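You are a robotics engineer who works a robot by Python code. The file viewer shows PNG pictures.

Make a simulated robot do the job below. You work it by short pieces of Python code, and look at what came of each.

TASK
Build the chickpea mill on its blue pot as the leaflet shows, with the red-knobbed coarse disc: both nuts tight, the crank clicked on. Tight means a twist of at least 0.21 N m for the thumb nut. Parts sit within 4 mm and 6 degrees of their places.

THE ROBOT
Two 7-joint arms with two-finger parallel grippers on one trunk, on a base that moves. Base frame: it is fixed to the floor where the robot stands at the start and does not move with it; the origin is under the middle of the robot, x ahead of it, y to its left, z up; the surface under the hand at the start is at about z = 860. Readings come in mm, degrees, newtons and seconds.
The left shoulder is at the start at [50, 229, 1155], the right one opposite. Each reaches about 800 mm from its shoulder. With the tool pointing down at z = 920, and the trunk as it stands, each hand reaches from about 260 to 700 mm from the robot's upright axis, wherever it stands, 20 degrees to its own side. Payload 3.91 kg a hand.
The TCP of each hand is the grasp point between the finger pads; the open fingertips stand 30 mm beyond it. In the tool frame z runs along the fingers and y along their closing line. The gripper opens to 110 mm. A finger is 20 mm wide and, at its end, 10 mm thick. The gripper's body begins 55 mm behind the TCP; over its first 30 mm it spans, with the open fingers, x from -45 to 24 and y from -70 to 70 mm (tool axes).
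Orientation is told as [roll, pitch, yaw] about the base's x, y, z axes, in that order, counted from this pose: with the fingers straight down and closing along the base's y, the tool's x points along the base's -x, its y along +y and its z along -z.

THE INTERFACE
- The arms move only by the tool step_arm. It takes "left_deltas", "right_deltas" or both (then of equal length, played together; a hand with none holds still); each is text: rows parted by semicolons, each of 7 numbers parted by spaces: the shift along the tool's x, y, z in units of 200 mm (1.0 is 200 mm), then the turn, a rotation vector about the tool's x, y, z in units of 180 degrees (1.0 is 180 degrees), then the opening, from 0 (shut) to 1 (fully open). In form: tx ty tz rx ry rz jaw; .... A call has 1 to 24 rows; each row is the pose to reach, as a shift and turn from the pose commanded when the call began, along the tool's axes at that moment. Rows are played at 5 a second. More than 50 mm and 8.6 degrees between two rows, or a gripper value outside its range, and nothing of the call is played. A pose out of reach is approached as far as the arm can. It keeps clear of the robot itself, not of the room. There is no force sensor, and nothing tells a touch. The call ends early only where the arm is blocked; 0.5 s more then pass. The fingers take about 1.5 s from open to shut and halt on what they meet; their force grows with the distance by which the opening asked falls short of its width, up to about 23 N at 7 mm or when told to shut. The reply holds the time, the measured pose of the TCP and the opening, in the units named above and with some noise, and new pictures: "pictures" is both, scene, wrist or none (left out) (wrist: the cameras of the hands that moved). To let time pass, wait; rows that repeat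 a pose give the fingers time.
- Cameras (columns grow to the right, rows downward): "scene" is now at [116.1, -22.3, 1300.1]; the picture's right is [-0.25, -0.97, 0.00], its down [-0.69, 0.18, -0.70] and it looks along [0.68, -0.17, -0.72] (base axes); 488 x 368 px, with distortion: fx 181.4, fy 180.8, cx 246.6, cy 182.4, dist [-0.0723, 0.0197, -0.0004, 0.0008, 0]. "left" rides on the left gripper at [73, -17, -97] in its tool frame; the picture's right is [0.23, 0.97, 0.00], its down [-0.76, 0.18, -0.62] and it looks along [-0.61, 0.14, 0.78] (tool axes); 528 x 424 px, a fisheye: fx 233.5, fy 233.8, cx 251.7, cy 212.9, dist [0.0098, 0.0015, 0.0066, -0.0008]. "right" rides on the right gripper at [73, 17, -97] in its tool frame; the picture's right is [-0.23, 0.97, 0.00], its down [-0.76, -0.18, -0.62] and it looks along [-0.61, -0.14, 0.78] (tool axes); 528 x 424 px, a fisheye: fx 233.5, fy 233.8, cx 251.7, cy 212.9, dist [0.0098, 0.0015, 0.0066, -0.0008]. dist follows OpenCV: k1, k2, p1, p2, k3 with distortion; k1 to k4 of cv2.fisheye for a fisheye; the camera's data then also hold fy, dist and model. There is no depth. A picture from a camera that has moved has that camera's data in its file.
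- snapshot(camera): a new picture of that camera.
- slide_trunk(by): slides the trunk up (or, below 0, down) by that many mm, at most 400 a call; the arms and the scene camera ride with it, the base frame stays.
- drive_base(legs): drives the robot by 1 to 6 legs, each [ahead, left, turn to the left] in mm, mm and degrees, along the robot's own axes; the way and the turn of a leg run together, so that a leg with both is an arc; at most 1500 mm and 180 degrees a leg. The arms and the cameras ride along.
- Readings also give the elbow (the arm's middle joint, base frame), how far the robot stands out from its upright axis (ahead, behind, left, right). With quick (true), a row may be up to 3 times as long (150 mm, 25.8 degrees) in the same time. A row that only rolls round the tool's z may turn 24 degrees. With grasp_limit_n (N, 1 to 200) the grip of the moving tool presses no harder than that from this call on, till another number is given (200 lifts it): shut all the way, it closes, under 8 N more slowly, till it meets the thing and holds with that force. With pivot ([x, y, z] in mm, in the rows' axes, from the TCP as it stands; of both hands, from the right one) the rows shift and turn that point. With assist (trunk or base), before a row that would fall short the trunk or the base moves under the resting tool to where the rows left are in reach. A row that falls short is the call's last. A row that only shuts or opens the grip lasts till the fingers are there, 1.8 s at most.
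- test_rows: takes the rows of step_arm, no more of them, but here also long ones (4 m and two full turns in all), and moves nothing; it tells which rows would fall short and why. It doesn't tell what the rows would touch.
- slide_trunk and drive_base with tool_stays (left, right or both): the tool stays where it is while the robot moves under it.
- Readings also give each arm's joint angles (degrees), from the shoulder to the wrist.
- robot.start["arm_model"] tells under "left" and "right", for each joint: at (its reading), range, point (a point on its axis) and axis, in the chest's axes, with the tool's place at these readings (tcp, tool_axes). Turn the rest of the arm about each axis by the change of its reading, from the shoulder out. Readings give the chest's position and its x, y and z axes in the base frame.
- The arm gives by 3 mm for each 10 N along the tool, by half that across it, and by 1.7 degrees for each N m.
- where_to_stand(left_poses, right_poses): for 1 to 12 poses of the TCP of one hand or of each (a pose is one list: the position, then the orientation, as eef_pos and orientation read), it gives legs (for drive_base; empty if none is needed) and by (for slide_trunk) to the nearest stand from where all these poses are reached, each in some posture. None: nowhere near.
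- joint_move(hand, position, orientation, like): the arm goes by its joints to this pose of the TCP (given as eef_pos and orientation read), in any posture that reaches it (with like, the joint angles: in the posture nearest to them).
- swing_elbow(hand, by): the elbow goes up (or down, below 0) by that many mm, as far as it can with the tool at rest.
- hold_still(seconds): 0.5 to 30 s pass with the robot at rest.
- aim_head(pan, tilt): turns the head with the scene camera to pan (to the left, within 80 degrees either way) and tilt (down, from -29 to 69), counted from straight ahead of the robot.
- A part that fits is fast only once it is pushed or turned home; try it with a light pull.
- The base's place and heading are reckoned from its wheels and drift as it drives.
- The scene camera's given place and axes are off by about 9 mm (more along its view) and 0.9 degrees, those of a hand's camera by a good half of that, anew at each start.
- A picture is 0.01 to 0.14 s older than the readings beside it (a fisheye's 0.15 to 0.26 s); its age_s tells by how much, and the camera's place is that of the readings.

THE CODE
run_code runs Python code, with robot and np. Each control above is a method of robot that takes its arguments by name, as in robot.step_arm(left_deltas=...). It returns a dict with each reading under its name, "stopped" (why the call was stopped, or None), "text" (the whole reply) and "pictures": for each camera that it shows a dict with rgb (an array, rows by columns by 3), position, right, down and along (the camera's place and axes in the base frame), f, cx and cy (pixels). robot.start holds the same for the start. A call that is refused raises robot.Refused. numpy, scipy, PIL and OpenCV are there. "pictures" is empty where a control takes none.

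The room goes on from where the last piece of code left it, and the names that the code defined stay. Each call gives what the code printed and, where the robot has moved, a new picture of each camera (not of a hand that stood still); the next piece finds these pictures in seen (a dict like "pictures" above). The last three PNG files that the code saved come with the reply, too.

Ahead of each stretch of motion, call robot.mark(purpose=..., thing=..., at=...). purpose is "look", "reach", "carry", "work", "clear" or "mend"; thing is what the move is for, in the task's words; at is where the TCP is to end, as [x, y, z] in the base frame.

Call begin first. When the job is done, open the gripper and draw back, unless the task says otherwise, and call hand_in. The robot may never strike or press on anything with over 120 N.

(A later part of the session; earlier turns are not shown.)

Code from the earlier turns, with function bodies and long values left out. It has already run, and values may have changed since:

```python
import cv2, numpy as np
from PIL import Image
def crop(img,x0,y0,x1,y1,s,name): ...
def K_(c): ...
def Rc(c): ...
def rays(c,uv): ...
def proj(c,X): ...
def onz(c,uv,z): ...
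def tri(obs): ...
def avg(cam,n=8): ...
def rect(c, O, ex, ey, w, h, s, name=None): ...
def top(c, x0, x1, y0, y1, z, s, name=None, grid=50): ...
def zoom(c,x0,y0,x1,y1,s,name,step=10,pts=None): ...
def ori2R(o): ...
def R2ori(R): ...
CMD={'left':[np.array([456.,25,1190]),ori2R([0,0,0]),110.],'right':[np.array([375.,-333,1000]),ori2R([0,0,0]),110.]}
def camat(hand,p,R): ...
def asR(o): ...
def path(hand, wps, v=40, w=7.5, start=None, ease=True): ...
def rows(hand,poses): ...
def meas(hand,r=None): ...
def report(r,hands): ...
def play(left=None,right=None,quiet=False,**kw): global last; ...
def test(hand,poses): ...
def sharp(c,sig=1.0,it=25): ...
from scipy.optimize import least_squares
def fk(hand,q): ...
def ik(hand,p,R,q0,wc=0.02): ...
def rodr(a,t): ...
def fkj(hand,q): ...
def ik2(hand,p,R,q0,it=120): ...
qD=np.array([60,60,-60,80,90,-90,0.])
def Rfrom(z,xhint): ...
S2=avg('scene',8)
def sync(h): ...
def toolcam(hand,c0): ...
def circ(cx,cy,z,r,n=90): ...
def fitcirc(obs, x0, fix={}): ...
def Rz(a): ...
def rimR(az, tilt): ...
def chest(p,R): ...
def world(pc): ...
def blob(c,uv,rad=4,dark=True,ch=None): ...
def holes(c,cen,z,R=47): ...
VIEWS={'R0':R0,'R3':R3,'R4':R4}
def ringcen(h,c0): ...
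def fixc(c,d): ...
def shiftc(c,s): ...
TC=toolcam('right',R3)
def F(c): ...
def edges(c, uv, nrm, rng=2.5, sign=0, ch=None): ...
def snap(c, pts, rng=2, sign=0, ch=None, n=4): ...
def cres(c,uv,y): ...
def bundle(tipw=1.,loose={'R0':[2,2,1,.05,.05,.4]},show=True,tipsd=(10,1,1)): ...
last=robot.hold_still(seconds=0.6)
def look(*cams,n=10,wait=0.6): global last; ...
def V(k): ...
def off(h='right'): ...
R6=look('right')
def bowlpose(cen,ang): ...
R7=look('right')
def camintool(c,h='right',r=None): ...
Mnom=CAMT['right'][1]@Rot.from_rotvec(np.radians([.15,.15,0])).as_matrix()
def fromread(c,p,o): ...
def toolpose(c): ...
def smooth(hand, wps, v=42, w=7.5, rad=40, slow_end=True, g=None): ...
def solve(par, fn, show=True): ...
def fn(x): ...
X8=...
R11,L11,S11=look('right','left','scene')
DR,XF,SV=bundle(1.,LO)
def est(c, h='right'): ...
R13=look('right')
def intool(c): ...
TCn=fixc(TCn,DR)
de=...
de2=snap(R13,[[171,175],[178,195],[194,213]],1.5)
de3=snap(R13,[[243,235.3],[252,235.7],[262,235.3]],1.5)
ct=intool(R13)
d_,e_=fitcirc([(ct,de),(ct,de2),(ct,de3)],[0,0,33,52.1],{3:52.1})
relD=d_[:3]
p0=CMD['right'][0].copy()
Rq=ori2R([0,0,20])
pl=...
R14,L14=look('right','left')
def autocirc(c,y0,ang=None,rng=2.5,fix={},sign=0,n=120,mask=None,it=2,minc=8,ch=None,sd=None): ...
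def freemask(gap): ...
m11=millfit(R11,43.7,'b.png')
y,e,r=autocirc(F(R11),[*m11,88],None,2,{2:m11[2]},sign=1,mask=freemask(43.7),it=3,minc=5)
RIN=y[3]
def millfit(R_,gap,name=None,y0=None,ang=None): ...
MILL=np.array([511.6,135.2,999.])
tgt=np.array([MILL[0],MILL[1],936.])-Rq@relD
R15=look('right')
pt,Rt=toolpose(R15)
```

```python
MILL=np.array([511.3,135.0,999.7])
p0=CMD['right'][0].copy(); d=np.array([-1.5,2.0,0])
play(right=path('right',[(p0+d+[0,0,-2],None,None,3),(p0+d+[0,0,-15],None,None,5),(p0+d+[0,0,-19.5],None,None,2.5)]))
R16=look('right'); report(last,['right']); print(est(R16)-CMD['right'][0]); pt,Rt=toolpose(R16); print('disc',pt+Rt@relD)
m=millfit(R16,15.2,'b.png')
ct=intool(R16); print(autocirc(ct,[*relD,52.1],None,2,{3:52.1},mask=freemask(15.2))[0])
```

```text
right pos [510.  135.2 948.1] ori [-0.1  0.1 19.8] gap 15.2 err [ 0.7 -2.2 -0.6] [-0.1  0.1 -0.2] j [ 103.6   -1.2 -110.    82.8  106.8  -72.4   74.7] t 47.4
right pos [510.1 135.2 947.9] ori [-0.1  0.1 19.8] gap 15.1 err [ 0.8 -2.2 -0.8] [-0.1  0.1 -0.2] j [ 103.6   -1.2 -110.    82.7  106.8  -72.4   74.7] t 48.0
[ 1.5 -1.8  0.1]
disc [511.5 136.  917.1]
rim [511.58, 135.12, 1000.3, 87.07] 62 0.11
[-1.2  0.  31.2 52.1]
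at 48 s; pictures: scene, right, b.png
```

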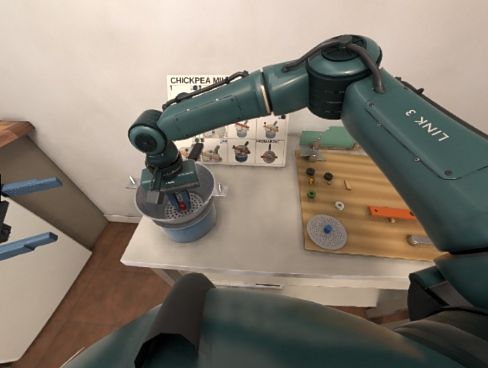

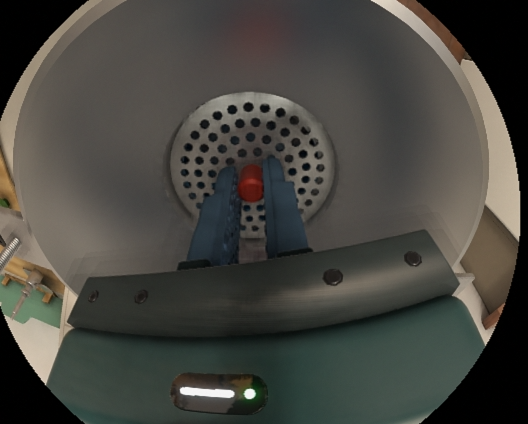

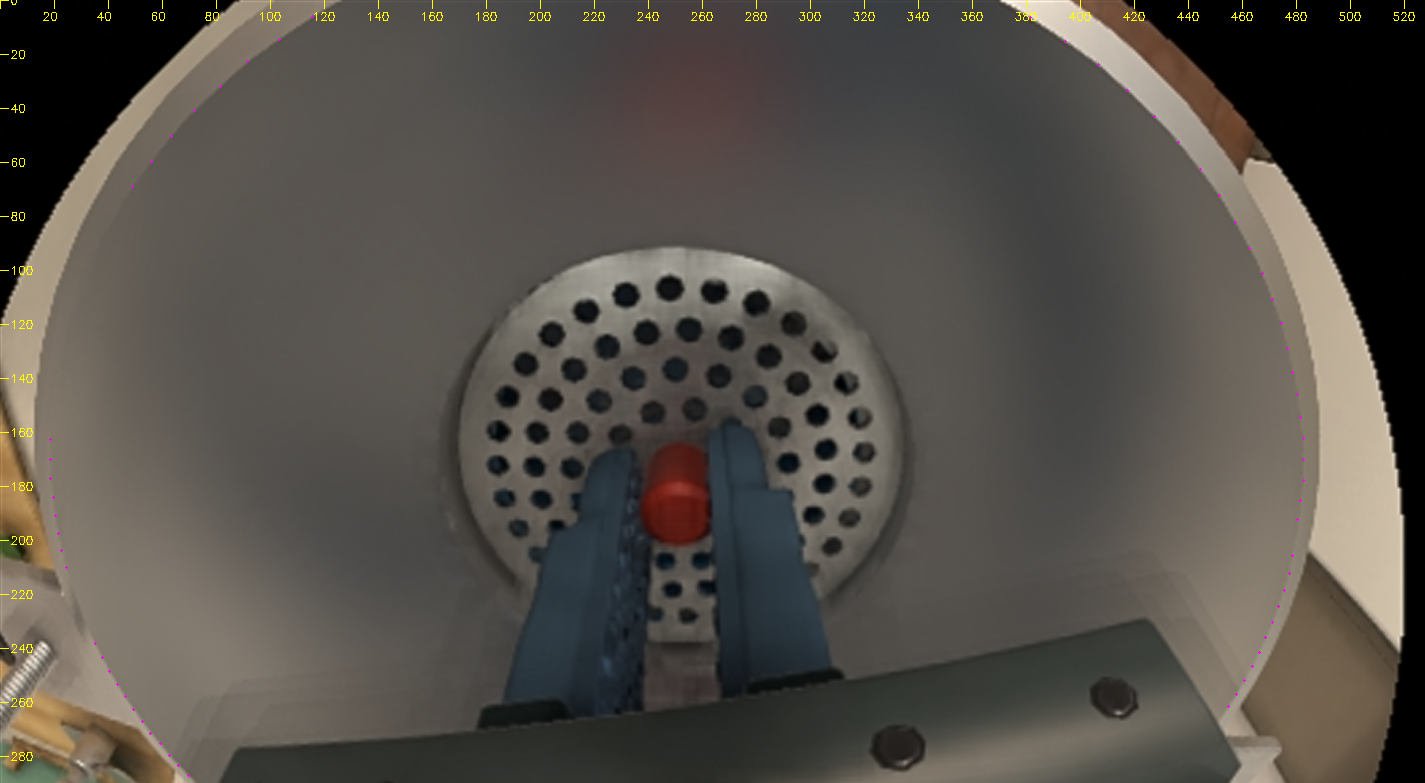

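```python
p0=CMD['right'][0].copy()
robot.mark(purpose='clear',thing='red-knobbed coarse disc',at=list(p0+[0,0,115]))
play(right=path('right',[(None,None,30)]),quiet=True)
play(right=path('right',[(p0+[0,0,20],None,34,20),(p0+[0,0,112],None,44,40)]))
R17=look('right'); report(last,['right']); print(est(R17)-CMD['right'][0]); VIEWS['R17']=R17
m=millfit(R17,43.7)
c=F(R17); h,im=holes(c,np.array([511.3,135,916]),916); print(len(h),ringcen(h,[511.3,135]))
r_=np.hypot(*(h[:,:2]-[511.3,135]).T); uv=proj(c,h[r_>39.5])
print('ring',fitcirc([(c,uv)],[511,135,916,43.0],{3:43.0}))
hh=np.array([XF[k] for k in XF if k[0]=='h' and k[1:].isdigit()]); print('ring on board',ringcen(hh,[475.5,-353.4]))
zoom(R17,180,50,330,190,8,'a.png',10,uv)
```

```text
right pos [ 509.9  133.8 1061.8] ori [-0.1 -0.2 20.2] gap 43.9 err [ 0.6 -3.6  1.1] [-0.  -0.2  0.2] j [ 113.9    0.9 -102.    81.2  115.4  -83.1   71.6] t 50.2
right pos [ 509.9  133.8 1061.7] ori [-0.1 -0.2 20.2] gap 43.9 err [ 0.6 -3.6  1. ] [-0.  -0.2  0.2] j [ 113.9    0.9 -102.    81.2  115.4  -83.1   71.6] t 50.8
[ 0.7 -3.4  1.7]
rim [511.62, 136.16, 1000.32, 87.07] 141 0.11
78 [511.9 136.9  42.4]
ring (array([512.9, 137. , 912.8,  43. ]), np.float64(0.1309565716942919))
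ring on board [ 475.4 -353.4   42.6]
at 51 s; pictures: scene, right, a.png
```

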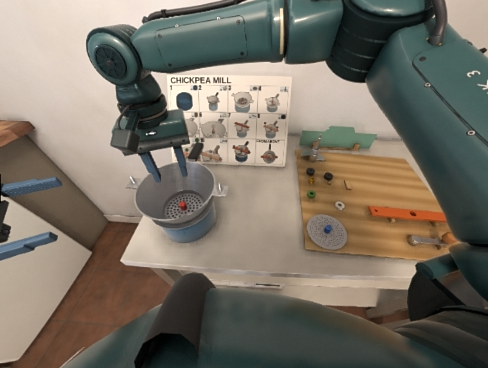

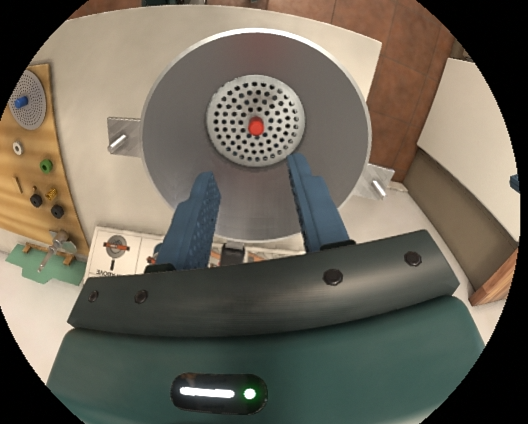

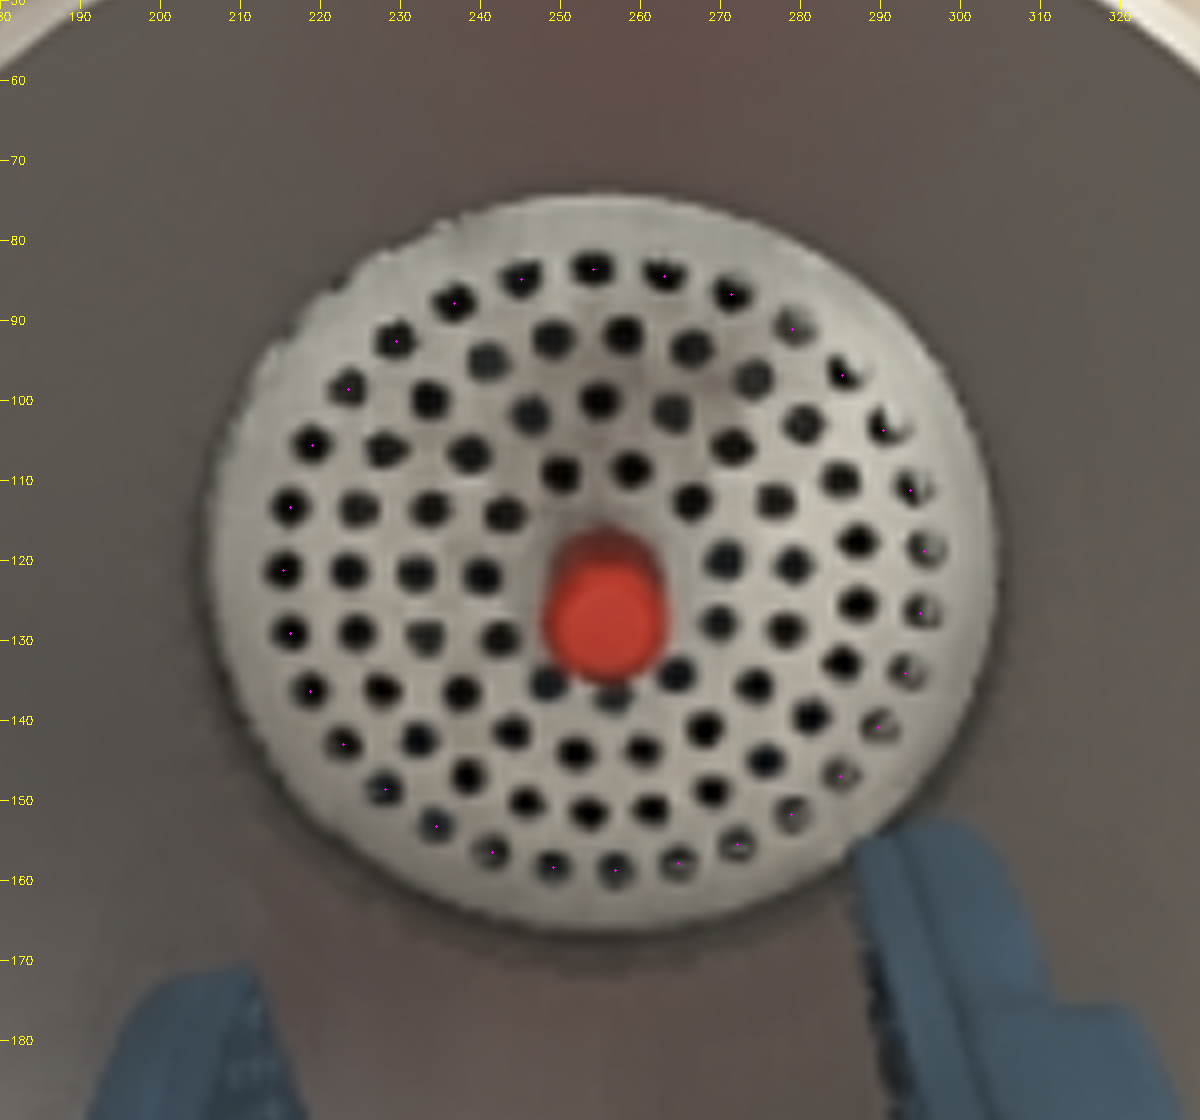

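```python
r_=np.hypot(*(h[:,:2]-[511.9,136.9]).T); print(np.sort(r_).round(1))
a=zoom(R7,15,225,105,385,6.5,None); b=zoom(R6,5,240,95,400,6.5,None)
Image.fromarray(np.hstack([a,b])).save('a.png')
a=zoom(R17,25,220,95,290,9,None); b=zoom(sharp(S11,.6,10),290,125,335,170,14,None)
Image.fromarray(np.hstack([a,b])).save('b.png')
```

```text
[15.7 15.9 16.1 16.2 16.3 16.3 16.3 24.6 24.6 24.6 24.7 24.8 24.8 24.9 24.9 25.  25.  25.  25.1 25.2 25.2 25.2 25.3 25.3 33.4 33.4 33.5 33.6 33.6
 33.6 33.6 33.6 33.7 33.7 33.7 33.7 33.8 33.8 33.8 33.8 33.9 33.9 33.9 34.  34.  34.  34.  34.1 42.  42.1 42.3 42.3 42.3 42.4 42.4 42.4 42.4 42.4
 42.4 42.4 42.4 42.4 42.4 42.4 42.5 42.5 42.5 42.5 42.5 42.5 42.5 42.5 42.5 42.6 42.6 42.6 42.7 42.7]
at 51 s; pictures: a.png, b.png
```

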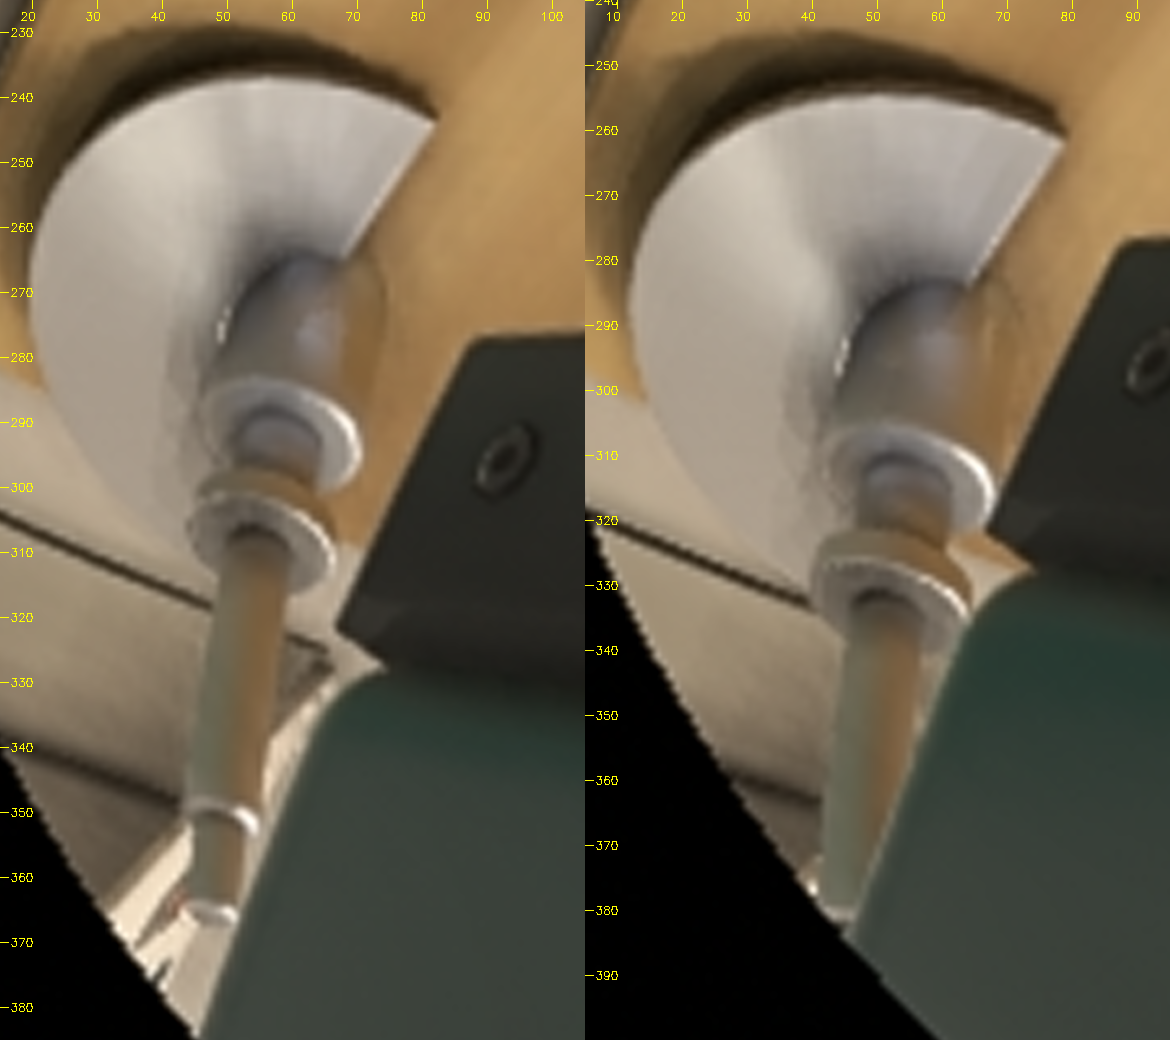

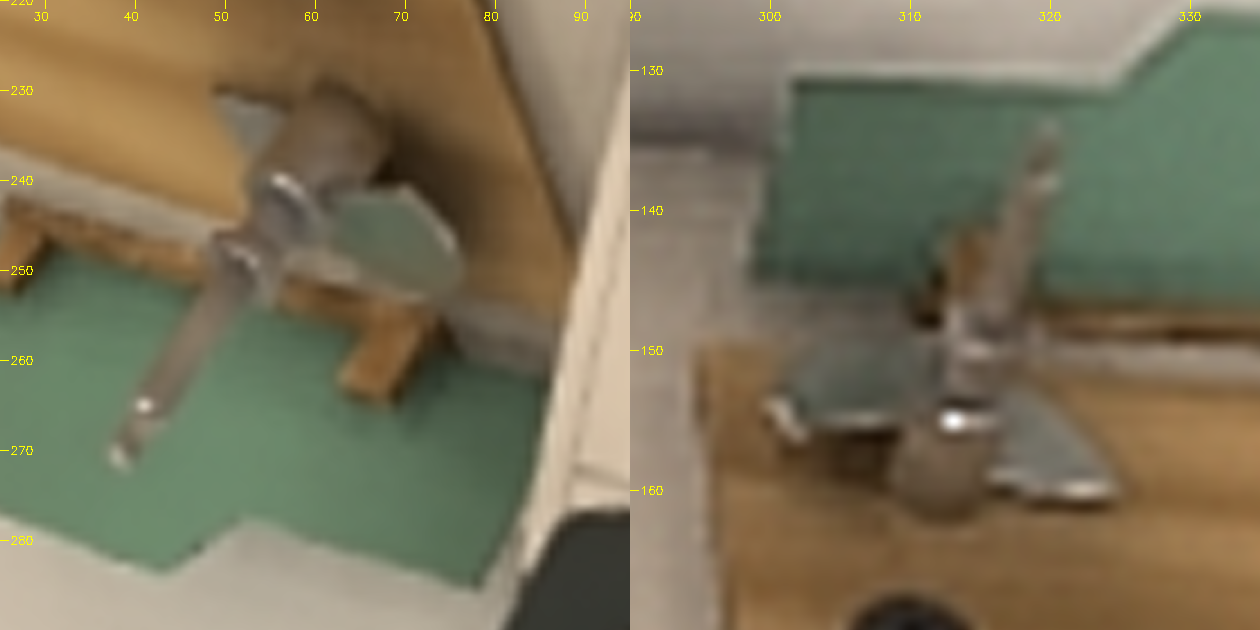

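```python
c7,c6,c17=F(R7),F(R6),F(R17); s11=fixc(S11,X8['dS'])
print('top',tri([(c7,[47.2,366.2]),(c17,[38.3,271]),(s11,[320,134.5])]))
print('step',tri([(c7,[49.2,351]),(c17,[41.3,266]),(s11,[319.3,138])]))
print('collar',tri([(c7,[55.5,309]),(c6,[52.5,333.2]),(c17,[52,250.5]),(V('R4'),[199.8,250.5])]))
print('hub',tri([(c7,[58,292]),(c6,[55,314.3]),(c17,[56.3,243.5]),(V('R4'),[202,240.5])]))
for yaw in (0,20):
  for tg in ([784,-262,965],[784,-262,1030],[784,-262,1140]):
    print(yaw,tg,ik2('right',*chest(np.array(tg,float),ori2R([0,0,yaw])),qD)[:3])
```

```text
top (array([ 785.4, -262.4,  981.4]), [1.3, 1.1, 1.8])
step (array([ 785.3, -263.3,  968. ]), [1.2, 1.4, 2.0])
collar (array([ 785.1, -261.1,  923.1]), [0.2, 0.7, 0.9, 0.1])
hub (array([ 785.3, -261.6,  902.6]), [0.5, 0.4, 0.3, 0.4])
0 [784, -262, 965] (array([ 88.4,  44.4, -87.4,  57.5,  88.2, -90.6,  28.6]), np.float64(3.68434294510254e-13), np.float64(24.35275729776528))
0 [784, -262, 1030] (array([ 97.7,  43.6, -92.2,  55.9,  92.9, -95.7,  27.9]), np.float64(3.699368276679737e-13), np.float64(19.274907300994784))
0 [784, -262, 1140] (array([ 110.9,   37. ,  -97.8,   44.2,   98.2, -105.3,   22.7]), np.float64(1.8399966065737916e-13), np.float64(9.672715649938212))
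20 [784, -262, 965] (array([ 88.4,  44.5, -87.4,  57.5,  88.3, -90.6,   8.6]), np.float64(2.892582485410484e-13), np.float64(24.363911544922445))
20 [784, -262, 1030] (array([ 97.7,  43.6, -92.2,  55.9,  92.9, -95.7,   7.9]), np.float64(2.4966811113565646e-13), np.float64(19.2809205966509))
20 [784, -262, 1140] (array([ 110.9,   37. ,  -97.8,   44.2,   98.2, -105.3,    2.7]), np.float64(2.834203724777422e-13), np.float64(9.67479346545538))
at 51 s; pictures: none, as the robot has not moved
```

```python
l11=fixc(L11,X8['dL']); c14=F(R14)
print('leaf BR',tri([(c14,[95.3,226.3]),(s11,[285.7,165.7])]))
print('leaf TR',tri([(s11,[293,75.5]),(fixc(S2,X8['dS']),[236.5,64.5])]))
print('folder corner',tri([(c17,[78,285]),(s11,[301.5,130.7])]),tri([(c17,[43,283.7]),(s11,[329,126.3])]))
print(onz(s11,[[293,75.5]],1120),onz(s11,[[293,75.5]],1140))
zoom(s11,270,60,390,180,8,'a.png')
```

```text
leaf BR (array([ 756.5, -162. ,  860.2]), [1.8, 1.8])
leaf TR (array([ 941.7, -172. , 1120. ]), [0.3, 0.3])
folder corner (array([ 886.4, -227.8,  935.5]), [0.5, 0.5]) (array([ 880. , -326.9,  962.4]), [0.3, 0.3])
[[ 941.7 -171.7 1120. ]] [[ 862.5 -157.2 1140. ]]
at 51 s; pictures: a.png
```

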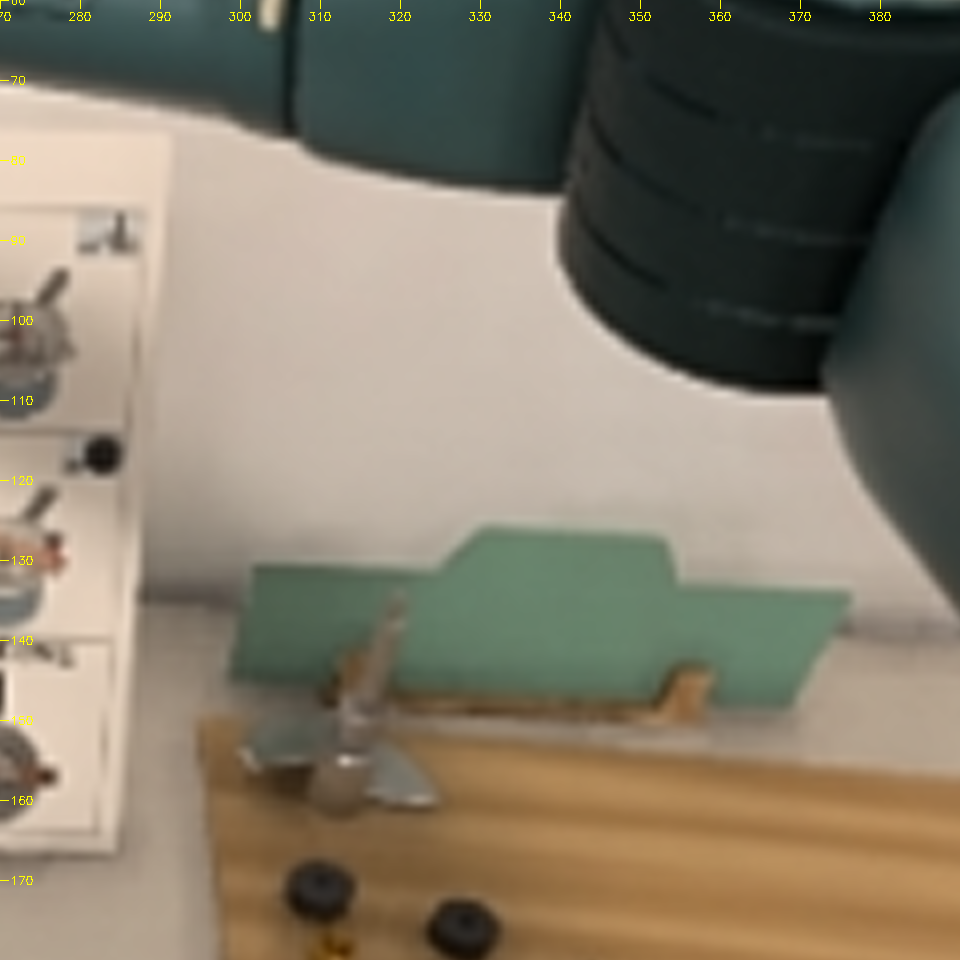

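```python
R0o=ori2R([0,0,0]); pr=np.array([785.2,-261.8,965.])
pl=smooth('right',[([700,-150,1065],ori2R([0,0,6]),40),(pr+[0,0,85],R0o,40),(pr+[0,0,58],R0o,40)],v=45,w=8,rad=30)
r=test('right',pl); assert 'every row' in r['text']
robot.mark(purpose='reach',thing='paddle',at=list(pr))
play(right=pl)
R18=look('right'); report(last,['right']); print(est(R18)-CMD['right'][0]); VIEWS['R18']=R18; c=F(R18)
ax=np.array([785.2,-261.7])
zoom(R18,180,60,330,220,8,'a.png',10,proj(c,np.r_[circ(*ax,902.6,13,30),circ(*ax,923,12,30),circ(*ax,968,5,20),circ(*ax,981.4,4,20),circ(*ax,872.5,49)]))
```

```text
every row is in reach
right pos [ 785.5 -261.7 1023.3] ori [0.1 0.1 0.1] gap 40.5 err [0.3 0.1 0.3] [0.1 0.1 0.1] j [ 106.    41.8 -112.2   55.4  106.3  -87.7   26.5] t 54.0
right pos [ 785.5 -261.6 1023.5] ori [0.1 0.  0.1] gap 40.5 err [0.3 0.2 0.5] [0.1 0.  0.1] j [ 106.1   41.8 -112.2   55.5  106.2  -87.7   26.5] t 54.6
[-0.  -0.1  0.9]
at 55 s; pictures: scene, right, a.png
```

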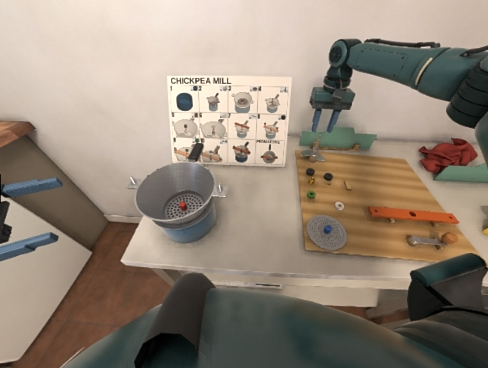

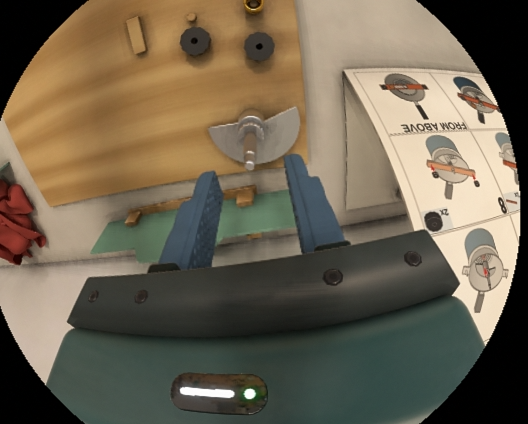

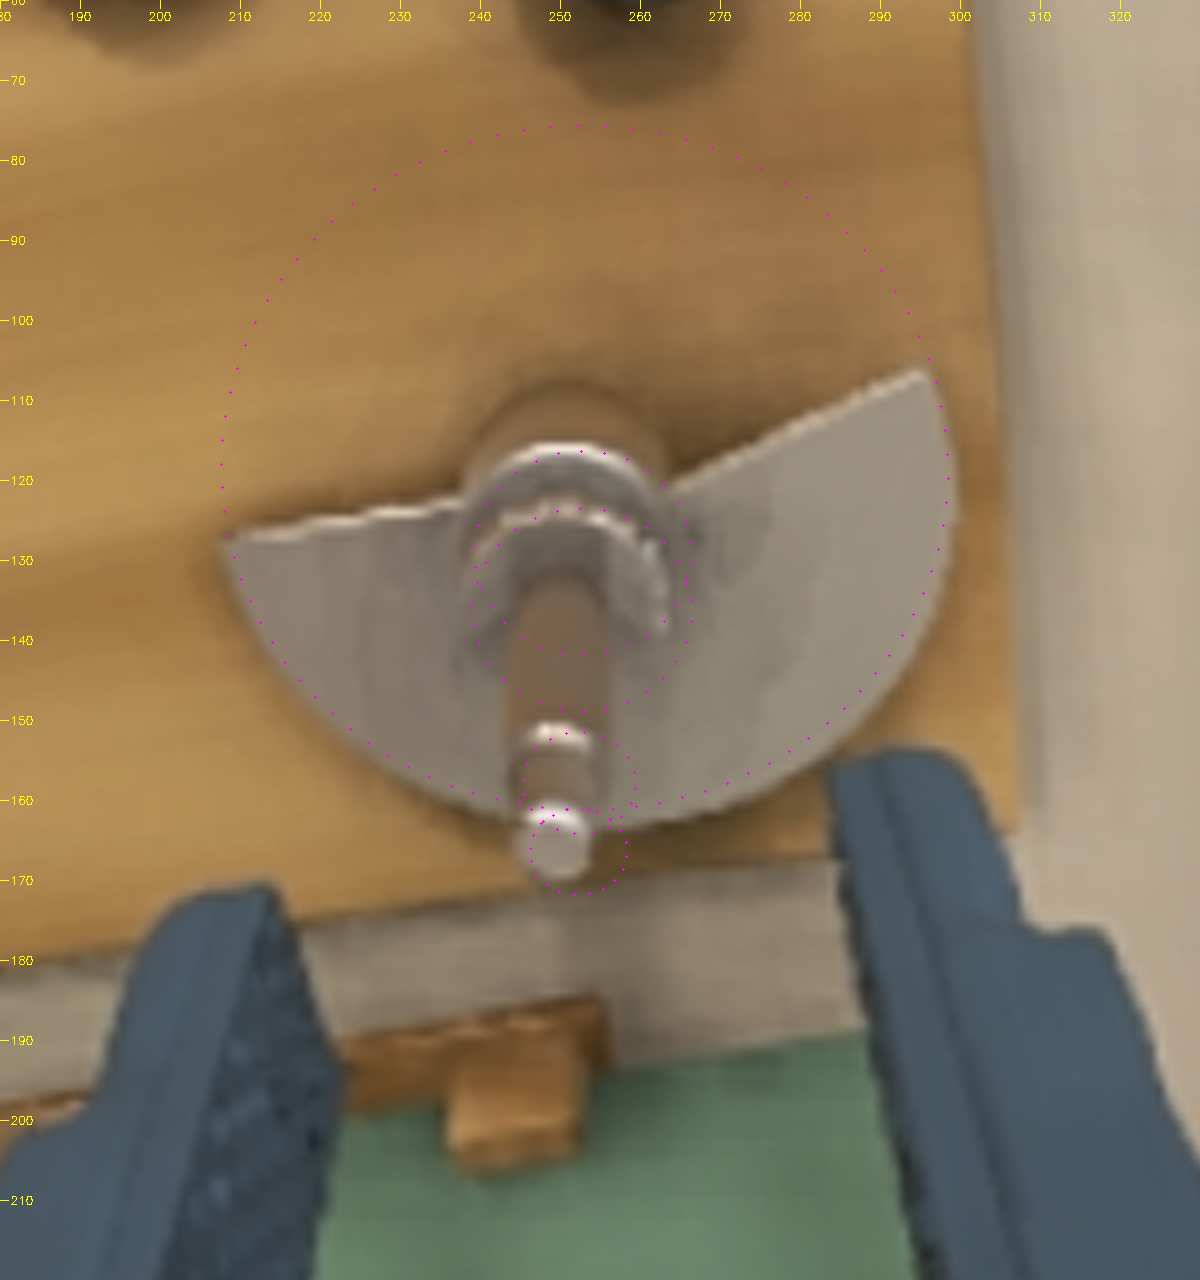

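```python
print(onz(c,[[249.3,165.3]],981.4),onz(c,[[250.6,136]],923),onz(c,[[250.7,128.6]],902.6))
pr=np.array([784.8,-263.5,965.])
play(right=path('right',[(pr+[0,0,20],None,28,20),(pr,None,22,10),(None,None,0)]))
R19=look('right'); report(last,['right']); print(est(R19)-CMD['right'][0]); VIEWS['R19']=R19; c=F(R19)
ax=np.array([784.8,-263.5])
zoom(R19,180,90,330,250,8,'a.png',10,proj(c,np.r_[circ(*ax,868,13,30),circ(*ax,902.6,13,30),circ(*ax,923,12,30),circ(*ax,968,5,20),circ(*ax,981.4,3.5,20)]))
```

```text
[[ 783.9 -263.4  981.4]] [[ 784.4 -263.4  923. ]] [[ 784.  -263.6  902.6]]
right pos [ 785.2 -263.   964.1] ori [0.1 0.1 0.1] gap 9.8 err [ 0.4  0.5 -0.9] [0.1 0.1 0.1] j [ 101.    42.4 -114.2   56.8  106.1  -80.8   26.9] t 56.4
right pos [ 785.2 -263.   964.1] ori [0.1 0.1 0.1] gap 9.8 err [ 0.4  0.5 -0.9] [0.1 0.1 0.1] j [ 101.    42.4 -114.2   56.9  106.1  -80.8   26.9] t 57.0
[0.8 0.4 0.6]
at 57 s; pictures: scene, right, a.png
```

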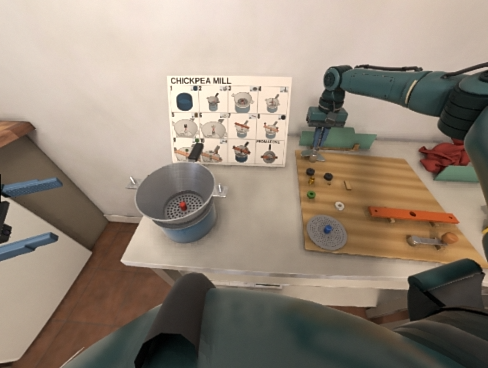

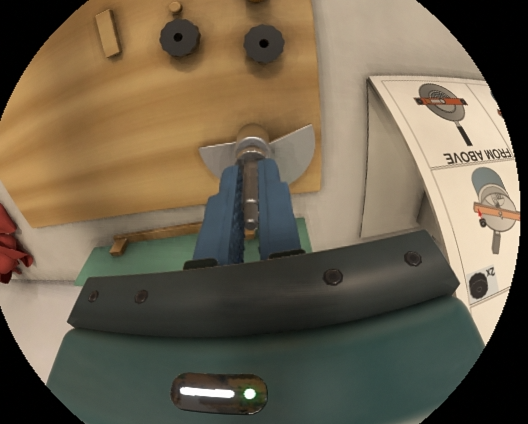

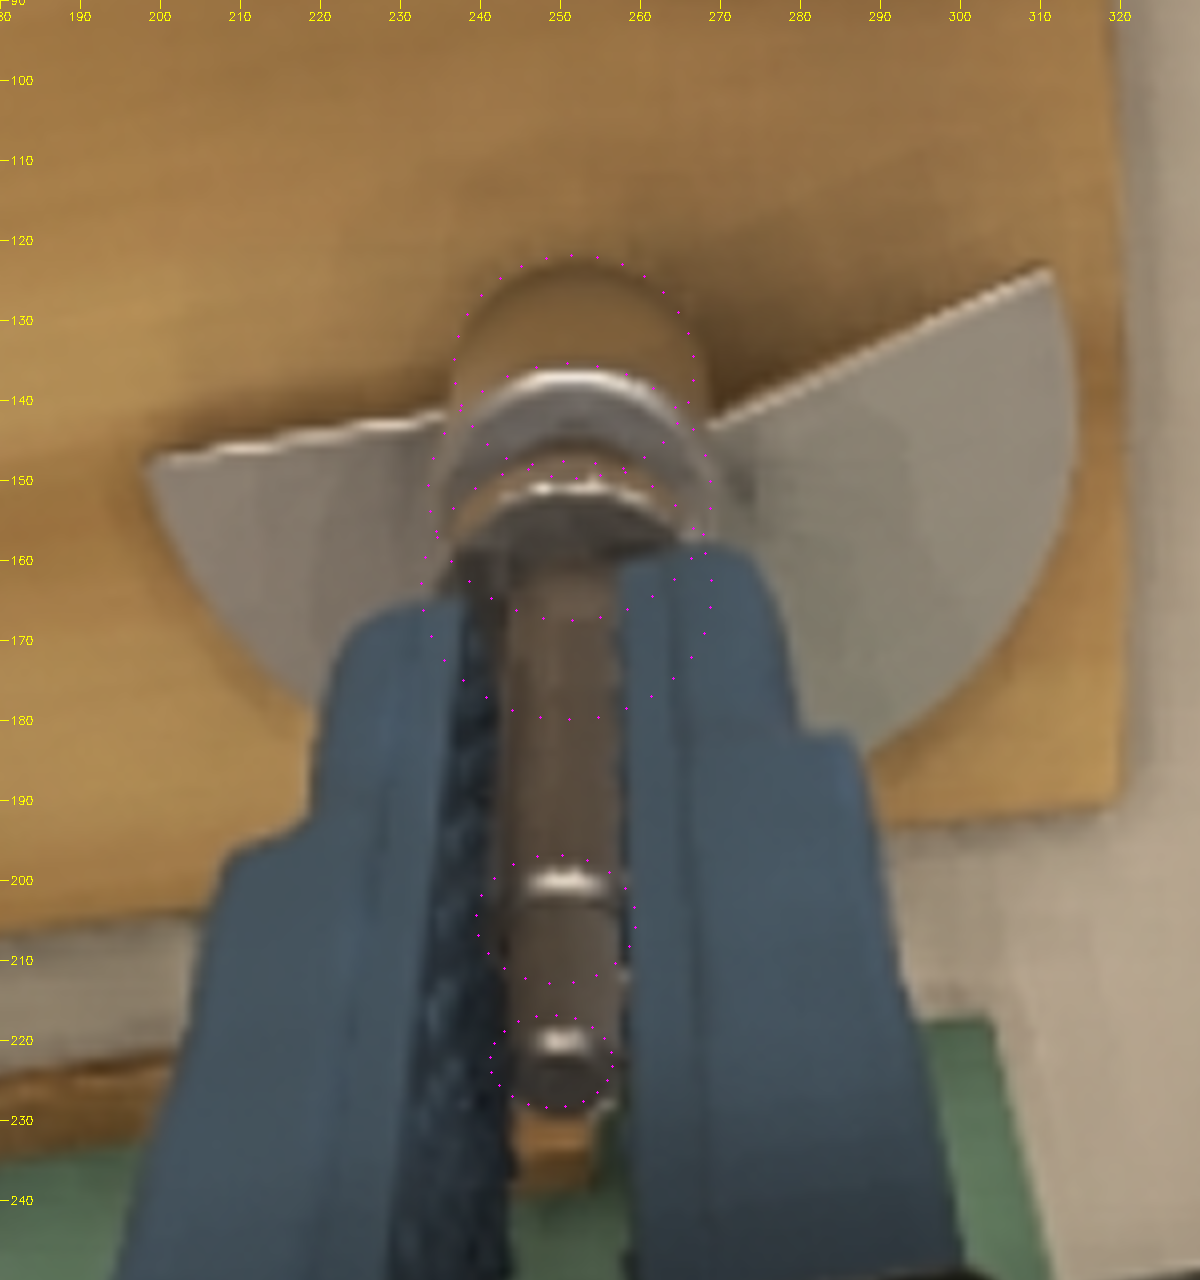

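```python
pt,Rt=toolpose(R19); relRot=Rt.T@(np.array([785.2,-263.1,868.5])-pt); print(relRot)
MILL=np.array([511.6,135.9,1000.]); KN=MILL+[.6,.8,0]
p0=CMD['right'][0].copy(); tg=np.array([KN[0]-1,KN[1]+2,1085.])
pl=smooth('right',[(p0+[0,0,70],None,None),([690,-120,1128],None,None),([tg[0],tg[1],1128],None,None),(tg,None,None)],v=45,rad=30)
for a in pl: print(a[0],end=' ')
r=test('right',pl); assert 'every row' in r['text']
robot.mark(purpose='carry',thing='paddle',at=[KN[0],KN[1],1012])
play(right=pl)
R20,L20,S20=look('right','left','scene'); report(last,['right']); print(est(R20)-CMD['right'][0]); c=F(R20)
m=millfit(R20,9.8); pt,Rt=toolpose(R20); hb=pt+Rt@relRot; print('hub bottom',hb)
ov=np.r_[circ(*hb,13,30),circ(*(hb+[0,0,34.6]),13,30),circ(*(hb+[0,0,55]),12,30),circ(*(hb+[0,0,113]),3.5,20),circ(KN[0],KN[1],932.3,8,20),circ(*m,90.55)]
zoom(R20,180,70,330,250,6,'a.png',10,proj(c,ov))
zoom(L20,180,30,320,150,8,'b.png',10,proj(fixc(L20,X8['dL']),ov))
```

```text
[ 0.7  0.4 98.1]
[ 784.8 -263.5  988.8] [ 781.1 -257.9 1030.8] [ 762.5 -229.8 1056.8] [ 741.6 -198.1 1077.4] [ 720.7 -166.4 1097.9] [ 699.6 -134.5 1118.1] [ 676.1  -99.9 1127.8] [ 651.5  -64.4 1128. ] [ 627.   -28.8 1128. ] [ 602.4    6.7 1128. ] [ 577.9   42.3 1128. ] [ 553.3   77.8 1128. ] [ 528.7  113.3 1128. ] [ 511.2  138.7 1104.4] [ 511.2  138.7 1085. ] every row is in reach
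right pos [ 511.9  141.1 1082.3] ori [0.1 0.1 0.1] gap 9.8 err [ 0.7  2.4 -2.7] [0.1 0.1 0.1] j [ 117.    -1.  -102.9   77.3  119.5  -84.1   89.1] t 60.5
right pos [ 512.6  141.6 1085.3] ori [0.1 0.1 0.1] gap 9.8 err [1.4 2.9 0.3] [0.1 0.1 0.1] j [ 116.9   -1.1 -102.9   77.   119.5  -84.3   89. ] t 61.1
[ 1.2  2.4 -1. ]
rim [511.3, 134.81, 999.44, 87.07] 139 0.08
hub bottom [511.4 140.9 985.1]
at 61 s; pictures: scene, right, a.png, b.png
```

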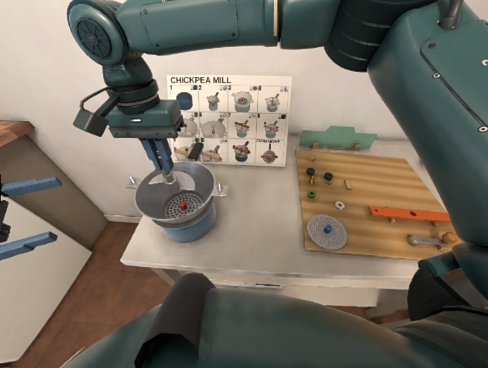

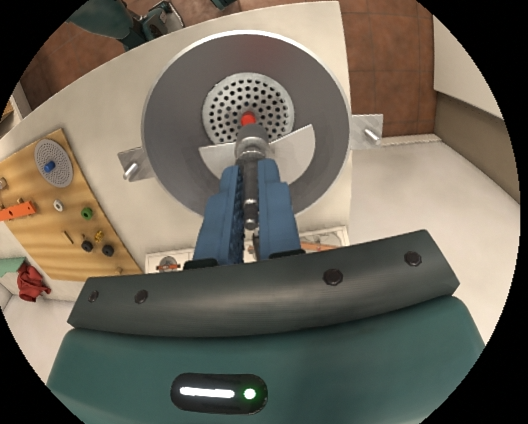

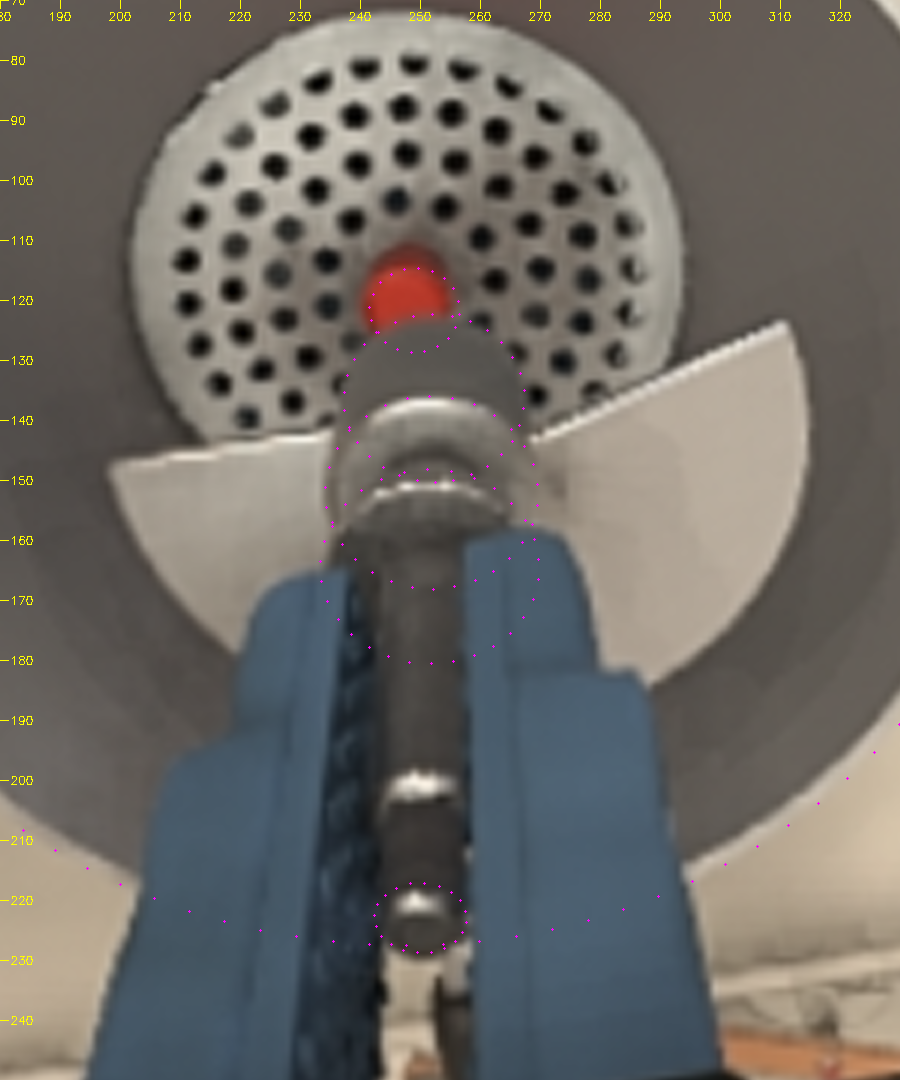

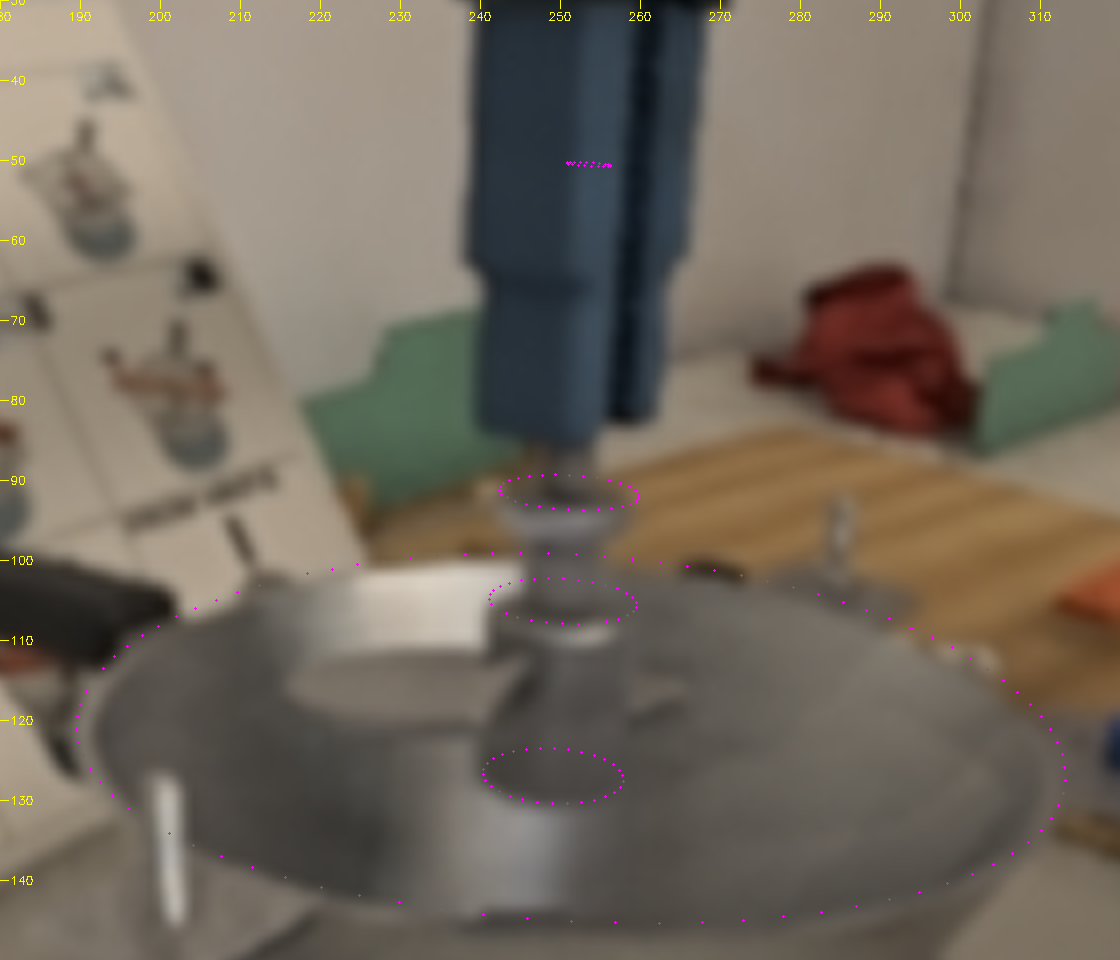

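```python
def discfit(R_,cen=(512,136),z=915,name=None):
    c=F(R_); h,im=holes(c,np.array([*cen,z]),z,R=38); rr=np.array([16.2,25.1,33.9]); uv=proj(c,h)
    def f(x):
        X=onz(c,uv,x[2]); r=np.hypot(*(X[:,:2]-x[:2]).T); return r-rr[np.abs(r[:,None]-rr).argmin(1)]
    s=least_squares(f,[*cen,z],loss='cauchy',f_scale=.15); s2=least_squares(lambda x:f([*x,z]),cen,loss='cauchy',f_scale=.15)
    print('disc',np.round(s.x,2).tolist(),'fixed z',np.round(s2.x,2).tolist(),len(h),round(np.median(np.abs(s.fun)),2)); return np.r_[s2.x,z]
discfit(R17); dk=discfit(R20,z=914.3)
p0=CMD['right'][0].copy(); d=np.r_[dk[:2]-hb[:2],0]; print(d)
play(right=path('right',[(p0+d+[0,0,-25],None,None,13),(p0+d+[0,0,-46],None,None,8)]))
R21=look('right',wait=.8); report(last,['right']); print(est(R21)-CMD['right'][0]); c=F(R21)
m=millfit(R21,9.8); pt,Rt=toolpose(R21); hb=pt+Rt@relRot; print('hub bottom',hb); dk=discfit(R21,z=m[2]-85.3)
ov=np.r_[circ(*hb,13,30),circ(*(hb+[0,0,34.6]),13,30),circ(dk[0],dk[1],dk[2],8,20),circ(*dk,52.1)]
zoom(R21,180,70,330,220,7,'a.png',10,proj(c,ov))
```

```text
disc [512.03, 137.12, 914.82] fixed z [511.98, 137.1] 52 0.05
disc [511.66, 135.48, 913.63] fixed z [511.55, 135.52] 42 0.08
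[ 0.2 -5.4  0. ]
right pos [ 511.   131.9 1037.5] ori [0.1 0.1 0.1] gap 9.8 err [-0.4 -1.4 -1.5] [0.1 0.1 0.1] j [ 114.1    0.3 -106.5   82.3  116.8  -78.4   91.1] t 62.4
right pos [ 511.2  131.9 1037.7] ori [0.1 0.1 0.1] gap 9.8 err [-0.2 -1.4 -1.3] [0.1 0.1 0.1] j [ 114.2    0.3 -106.5   82.2  116.8  -78.5   91.1] t 63.2
[-0.3 -1.  -0.5]
rim [511.42, 135.33, 1000.93, 87.07] 131 0.07
hub bottom [510.2 132.7 941. ]
disc [511.81, 136.03, 915.46] fixed z [511.78, 136.04] 31 0.04
at 63 s; pictures: scene, right, a.png
```

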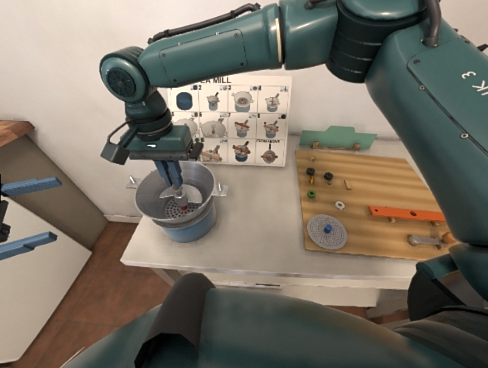

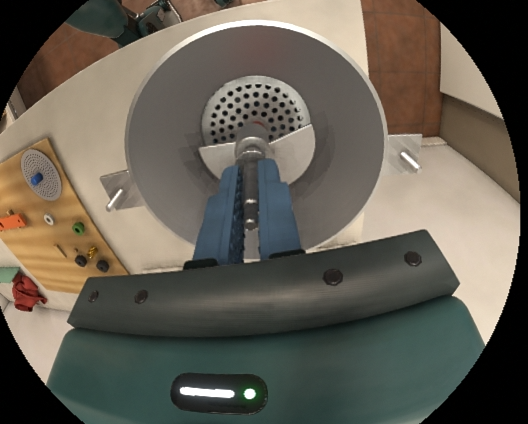

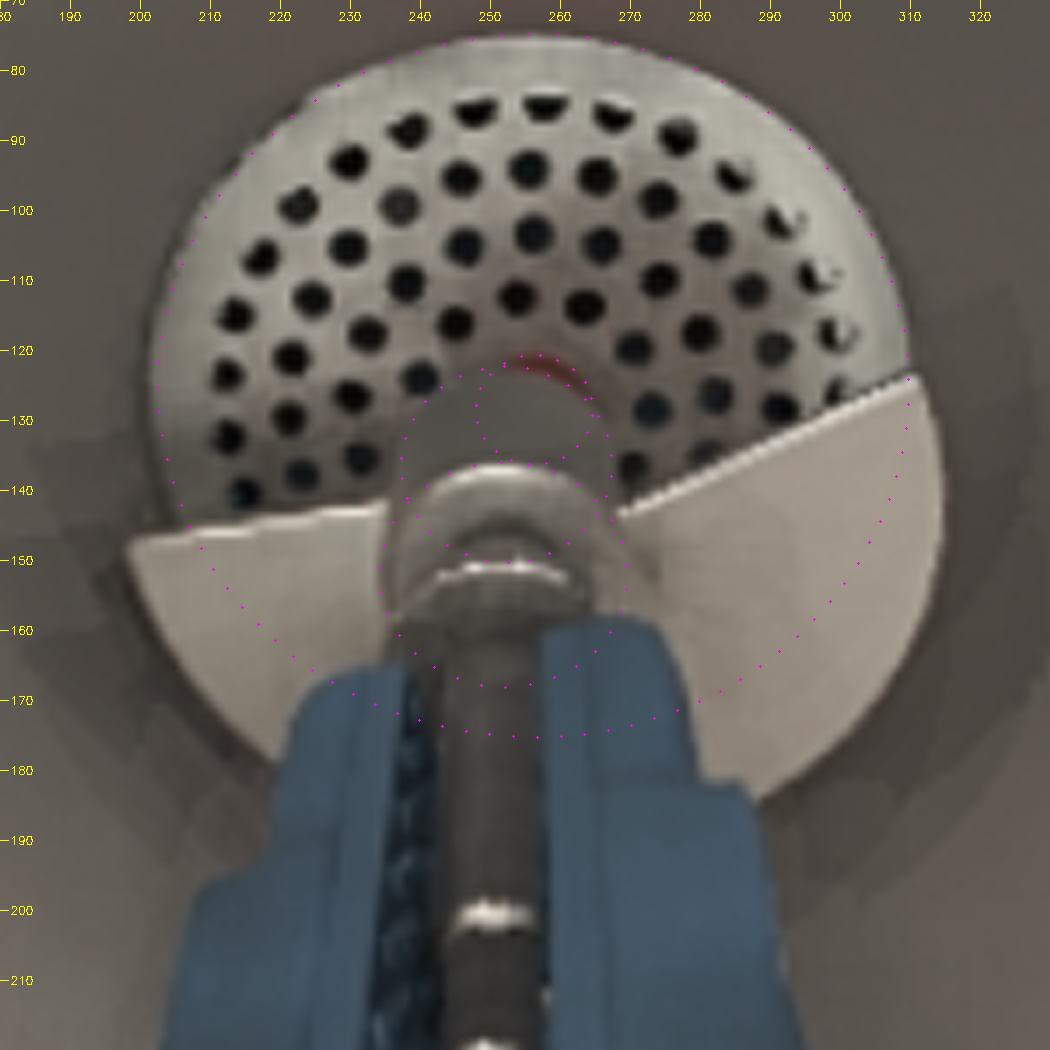

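```python
print(last['chest position'])
p0=CMD['right'][0].copy(); d=np.r_[dk[:2]-hb[:2],-4]; print(d)
play(right=path('right',[(p0+d,None,None,3)]))
R22=look('right',wait=.6); report(last,['right']); print(est(R22)-CMD['right'][0],last['chest position']); c=F(R22)
m=millfit(R22,9.8); pt,Rt=toolpose(R22); hb=pt+Rt@relRot; print('hub bottom',hb); dk=discfit(R22,z=m[2]-85.4); print(dk-hb)
```

```text
[121.4, -49.4, 1156.7]
[ 1.6  3.4 -4. ]
right pos [ 512.3  137.  1034. ] ori [0.1 0.1 0.1] gap 9.8 err [-0.6  0.3 -1. ] [0.1 0.1 0.1] j [ 113.6   -0.4 -106.7   81.2  116.6  -78.4   90.8] t 64.1
right pos [ 512.7  136.7 1033.1] ori [0.1 0.1 0.1] gap 9.8 err [-0.2  0.  -1.9] [0.1 0.1 0.1] j [ 113.5   -0.4 -106.7   81.2  116.5  -78.4   90.8] t 64.7
[-0.4  0.5 -0.8] [121.4, -49.4, 1156.7]
rim [511.47, 136.4, 1000.83, 87.07] 131 0.1
hub bottom [511.5 137.6 936.9]
disc [511.74, 137.04, 915.69] fixed z [511.78, 137.03] 31 0.05
[  0.2  -0.5 -21.5]
at 65 s; pictures: scene, right
```

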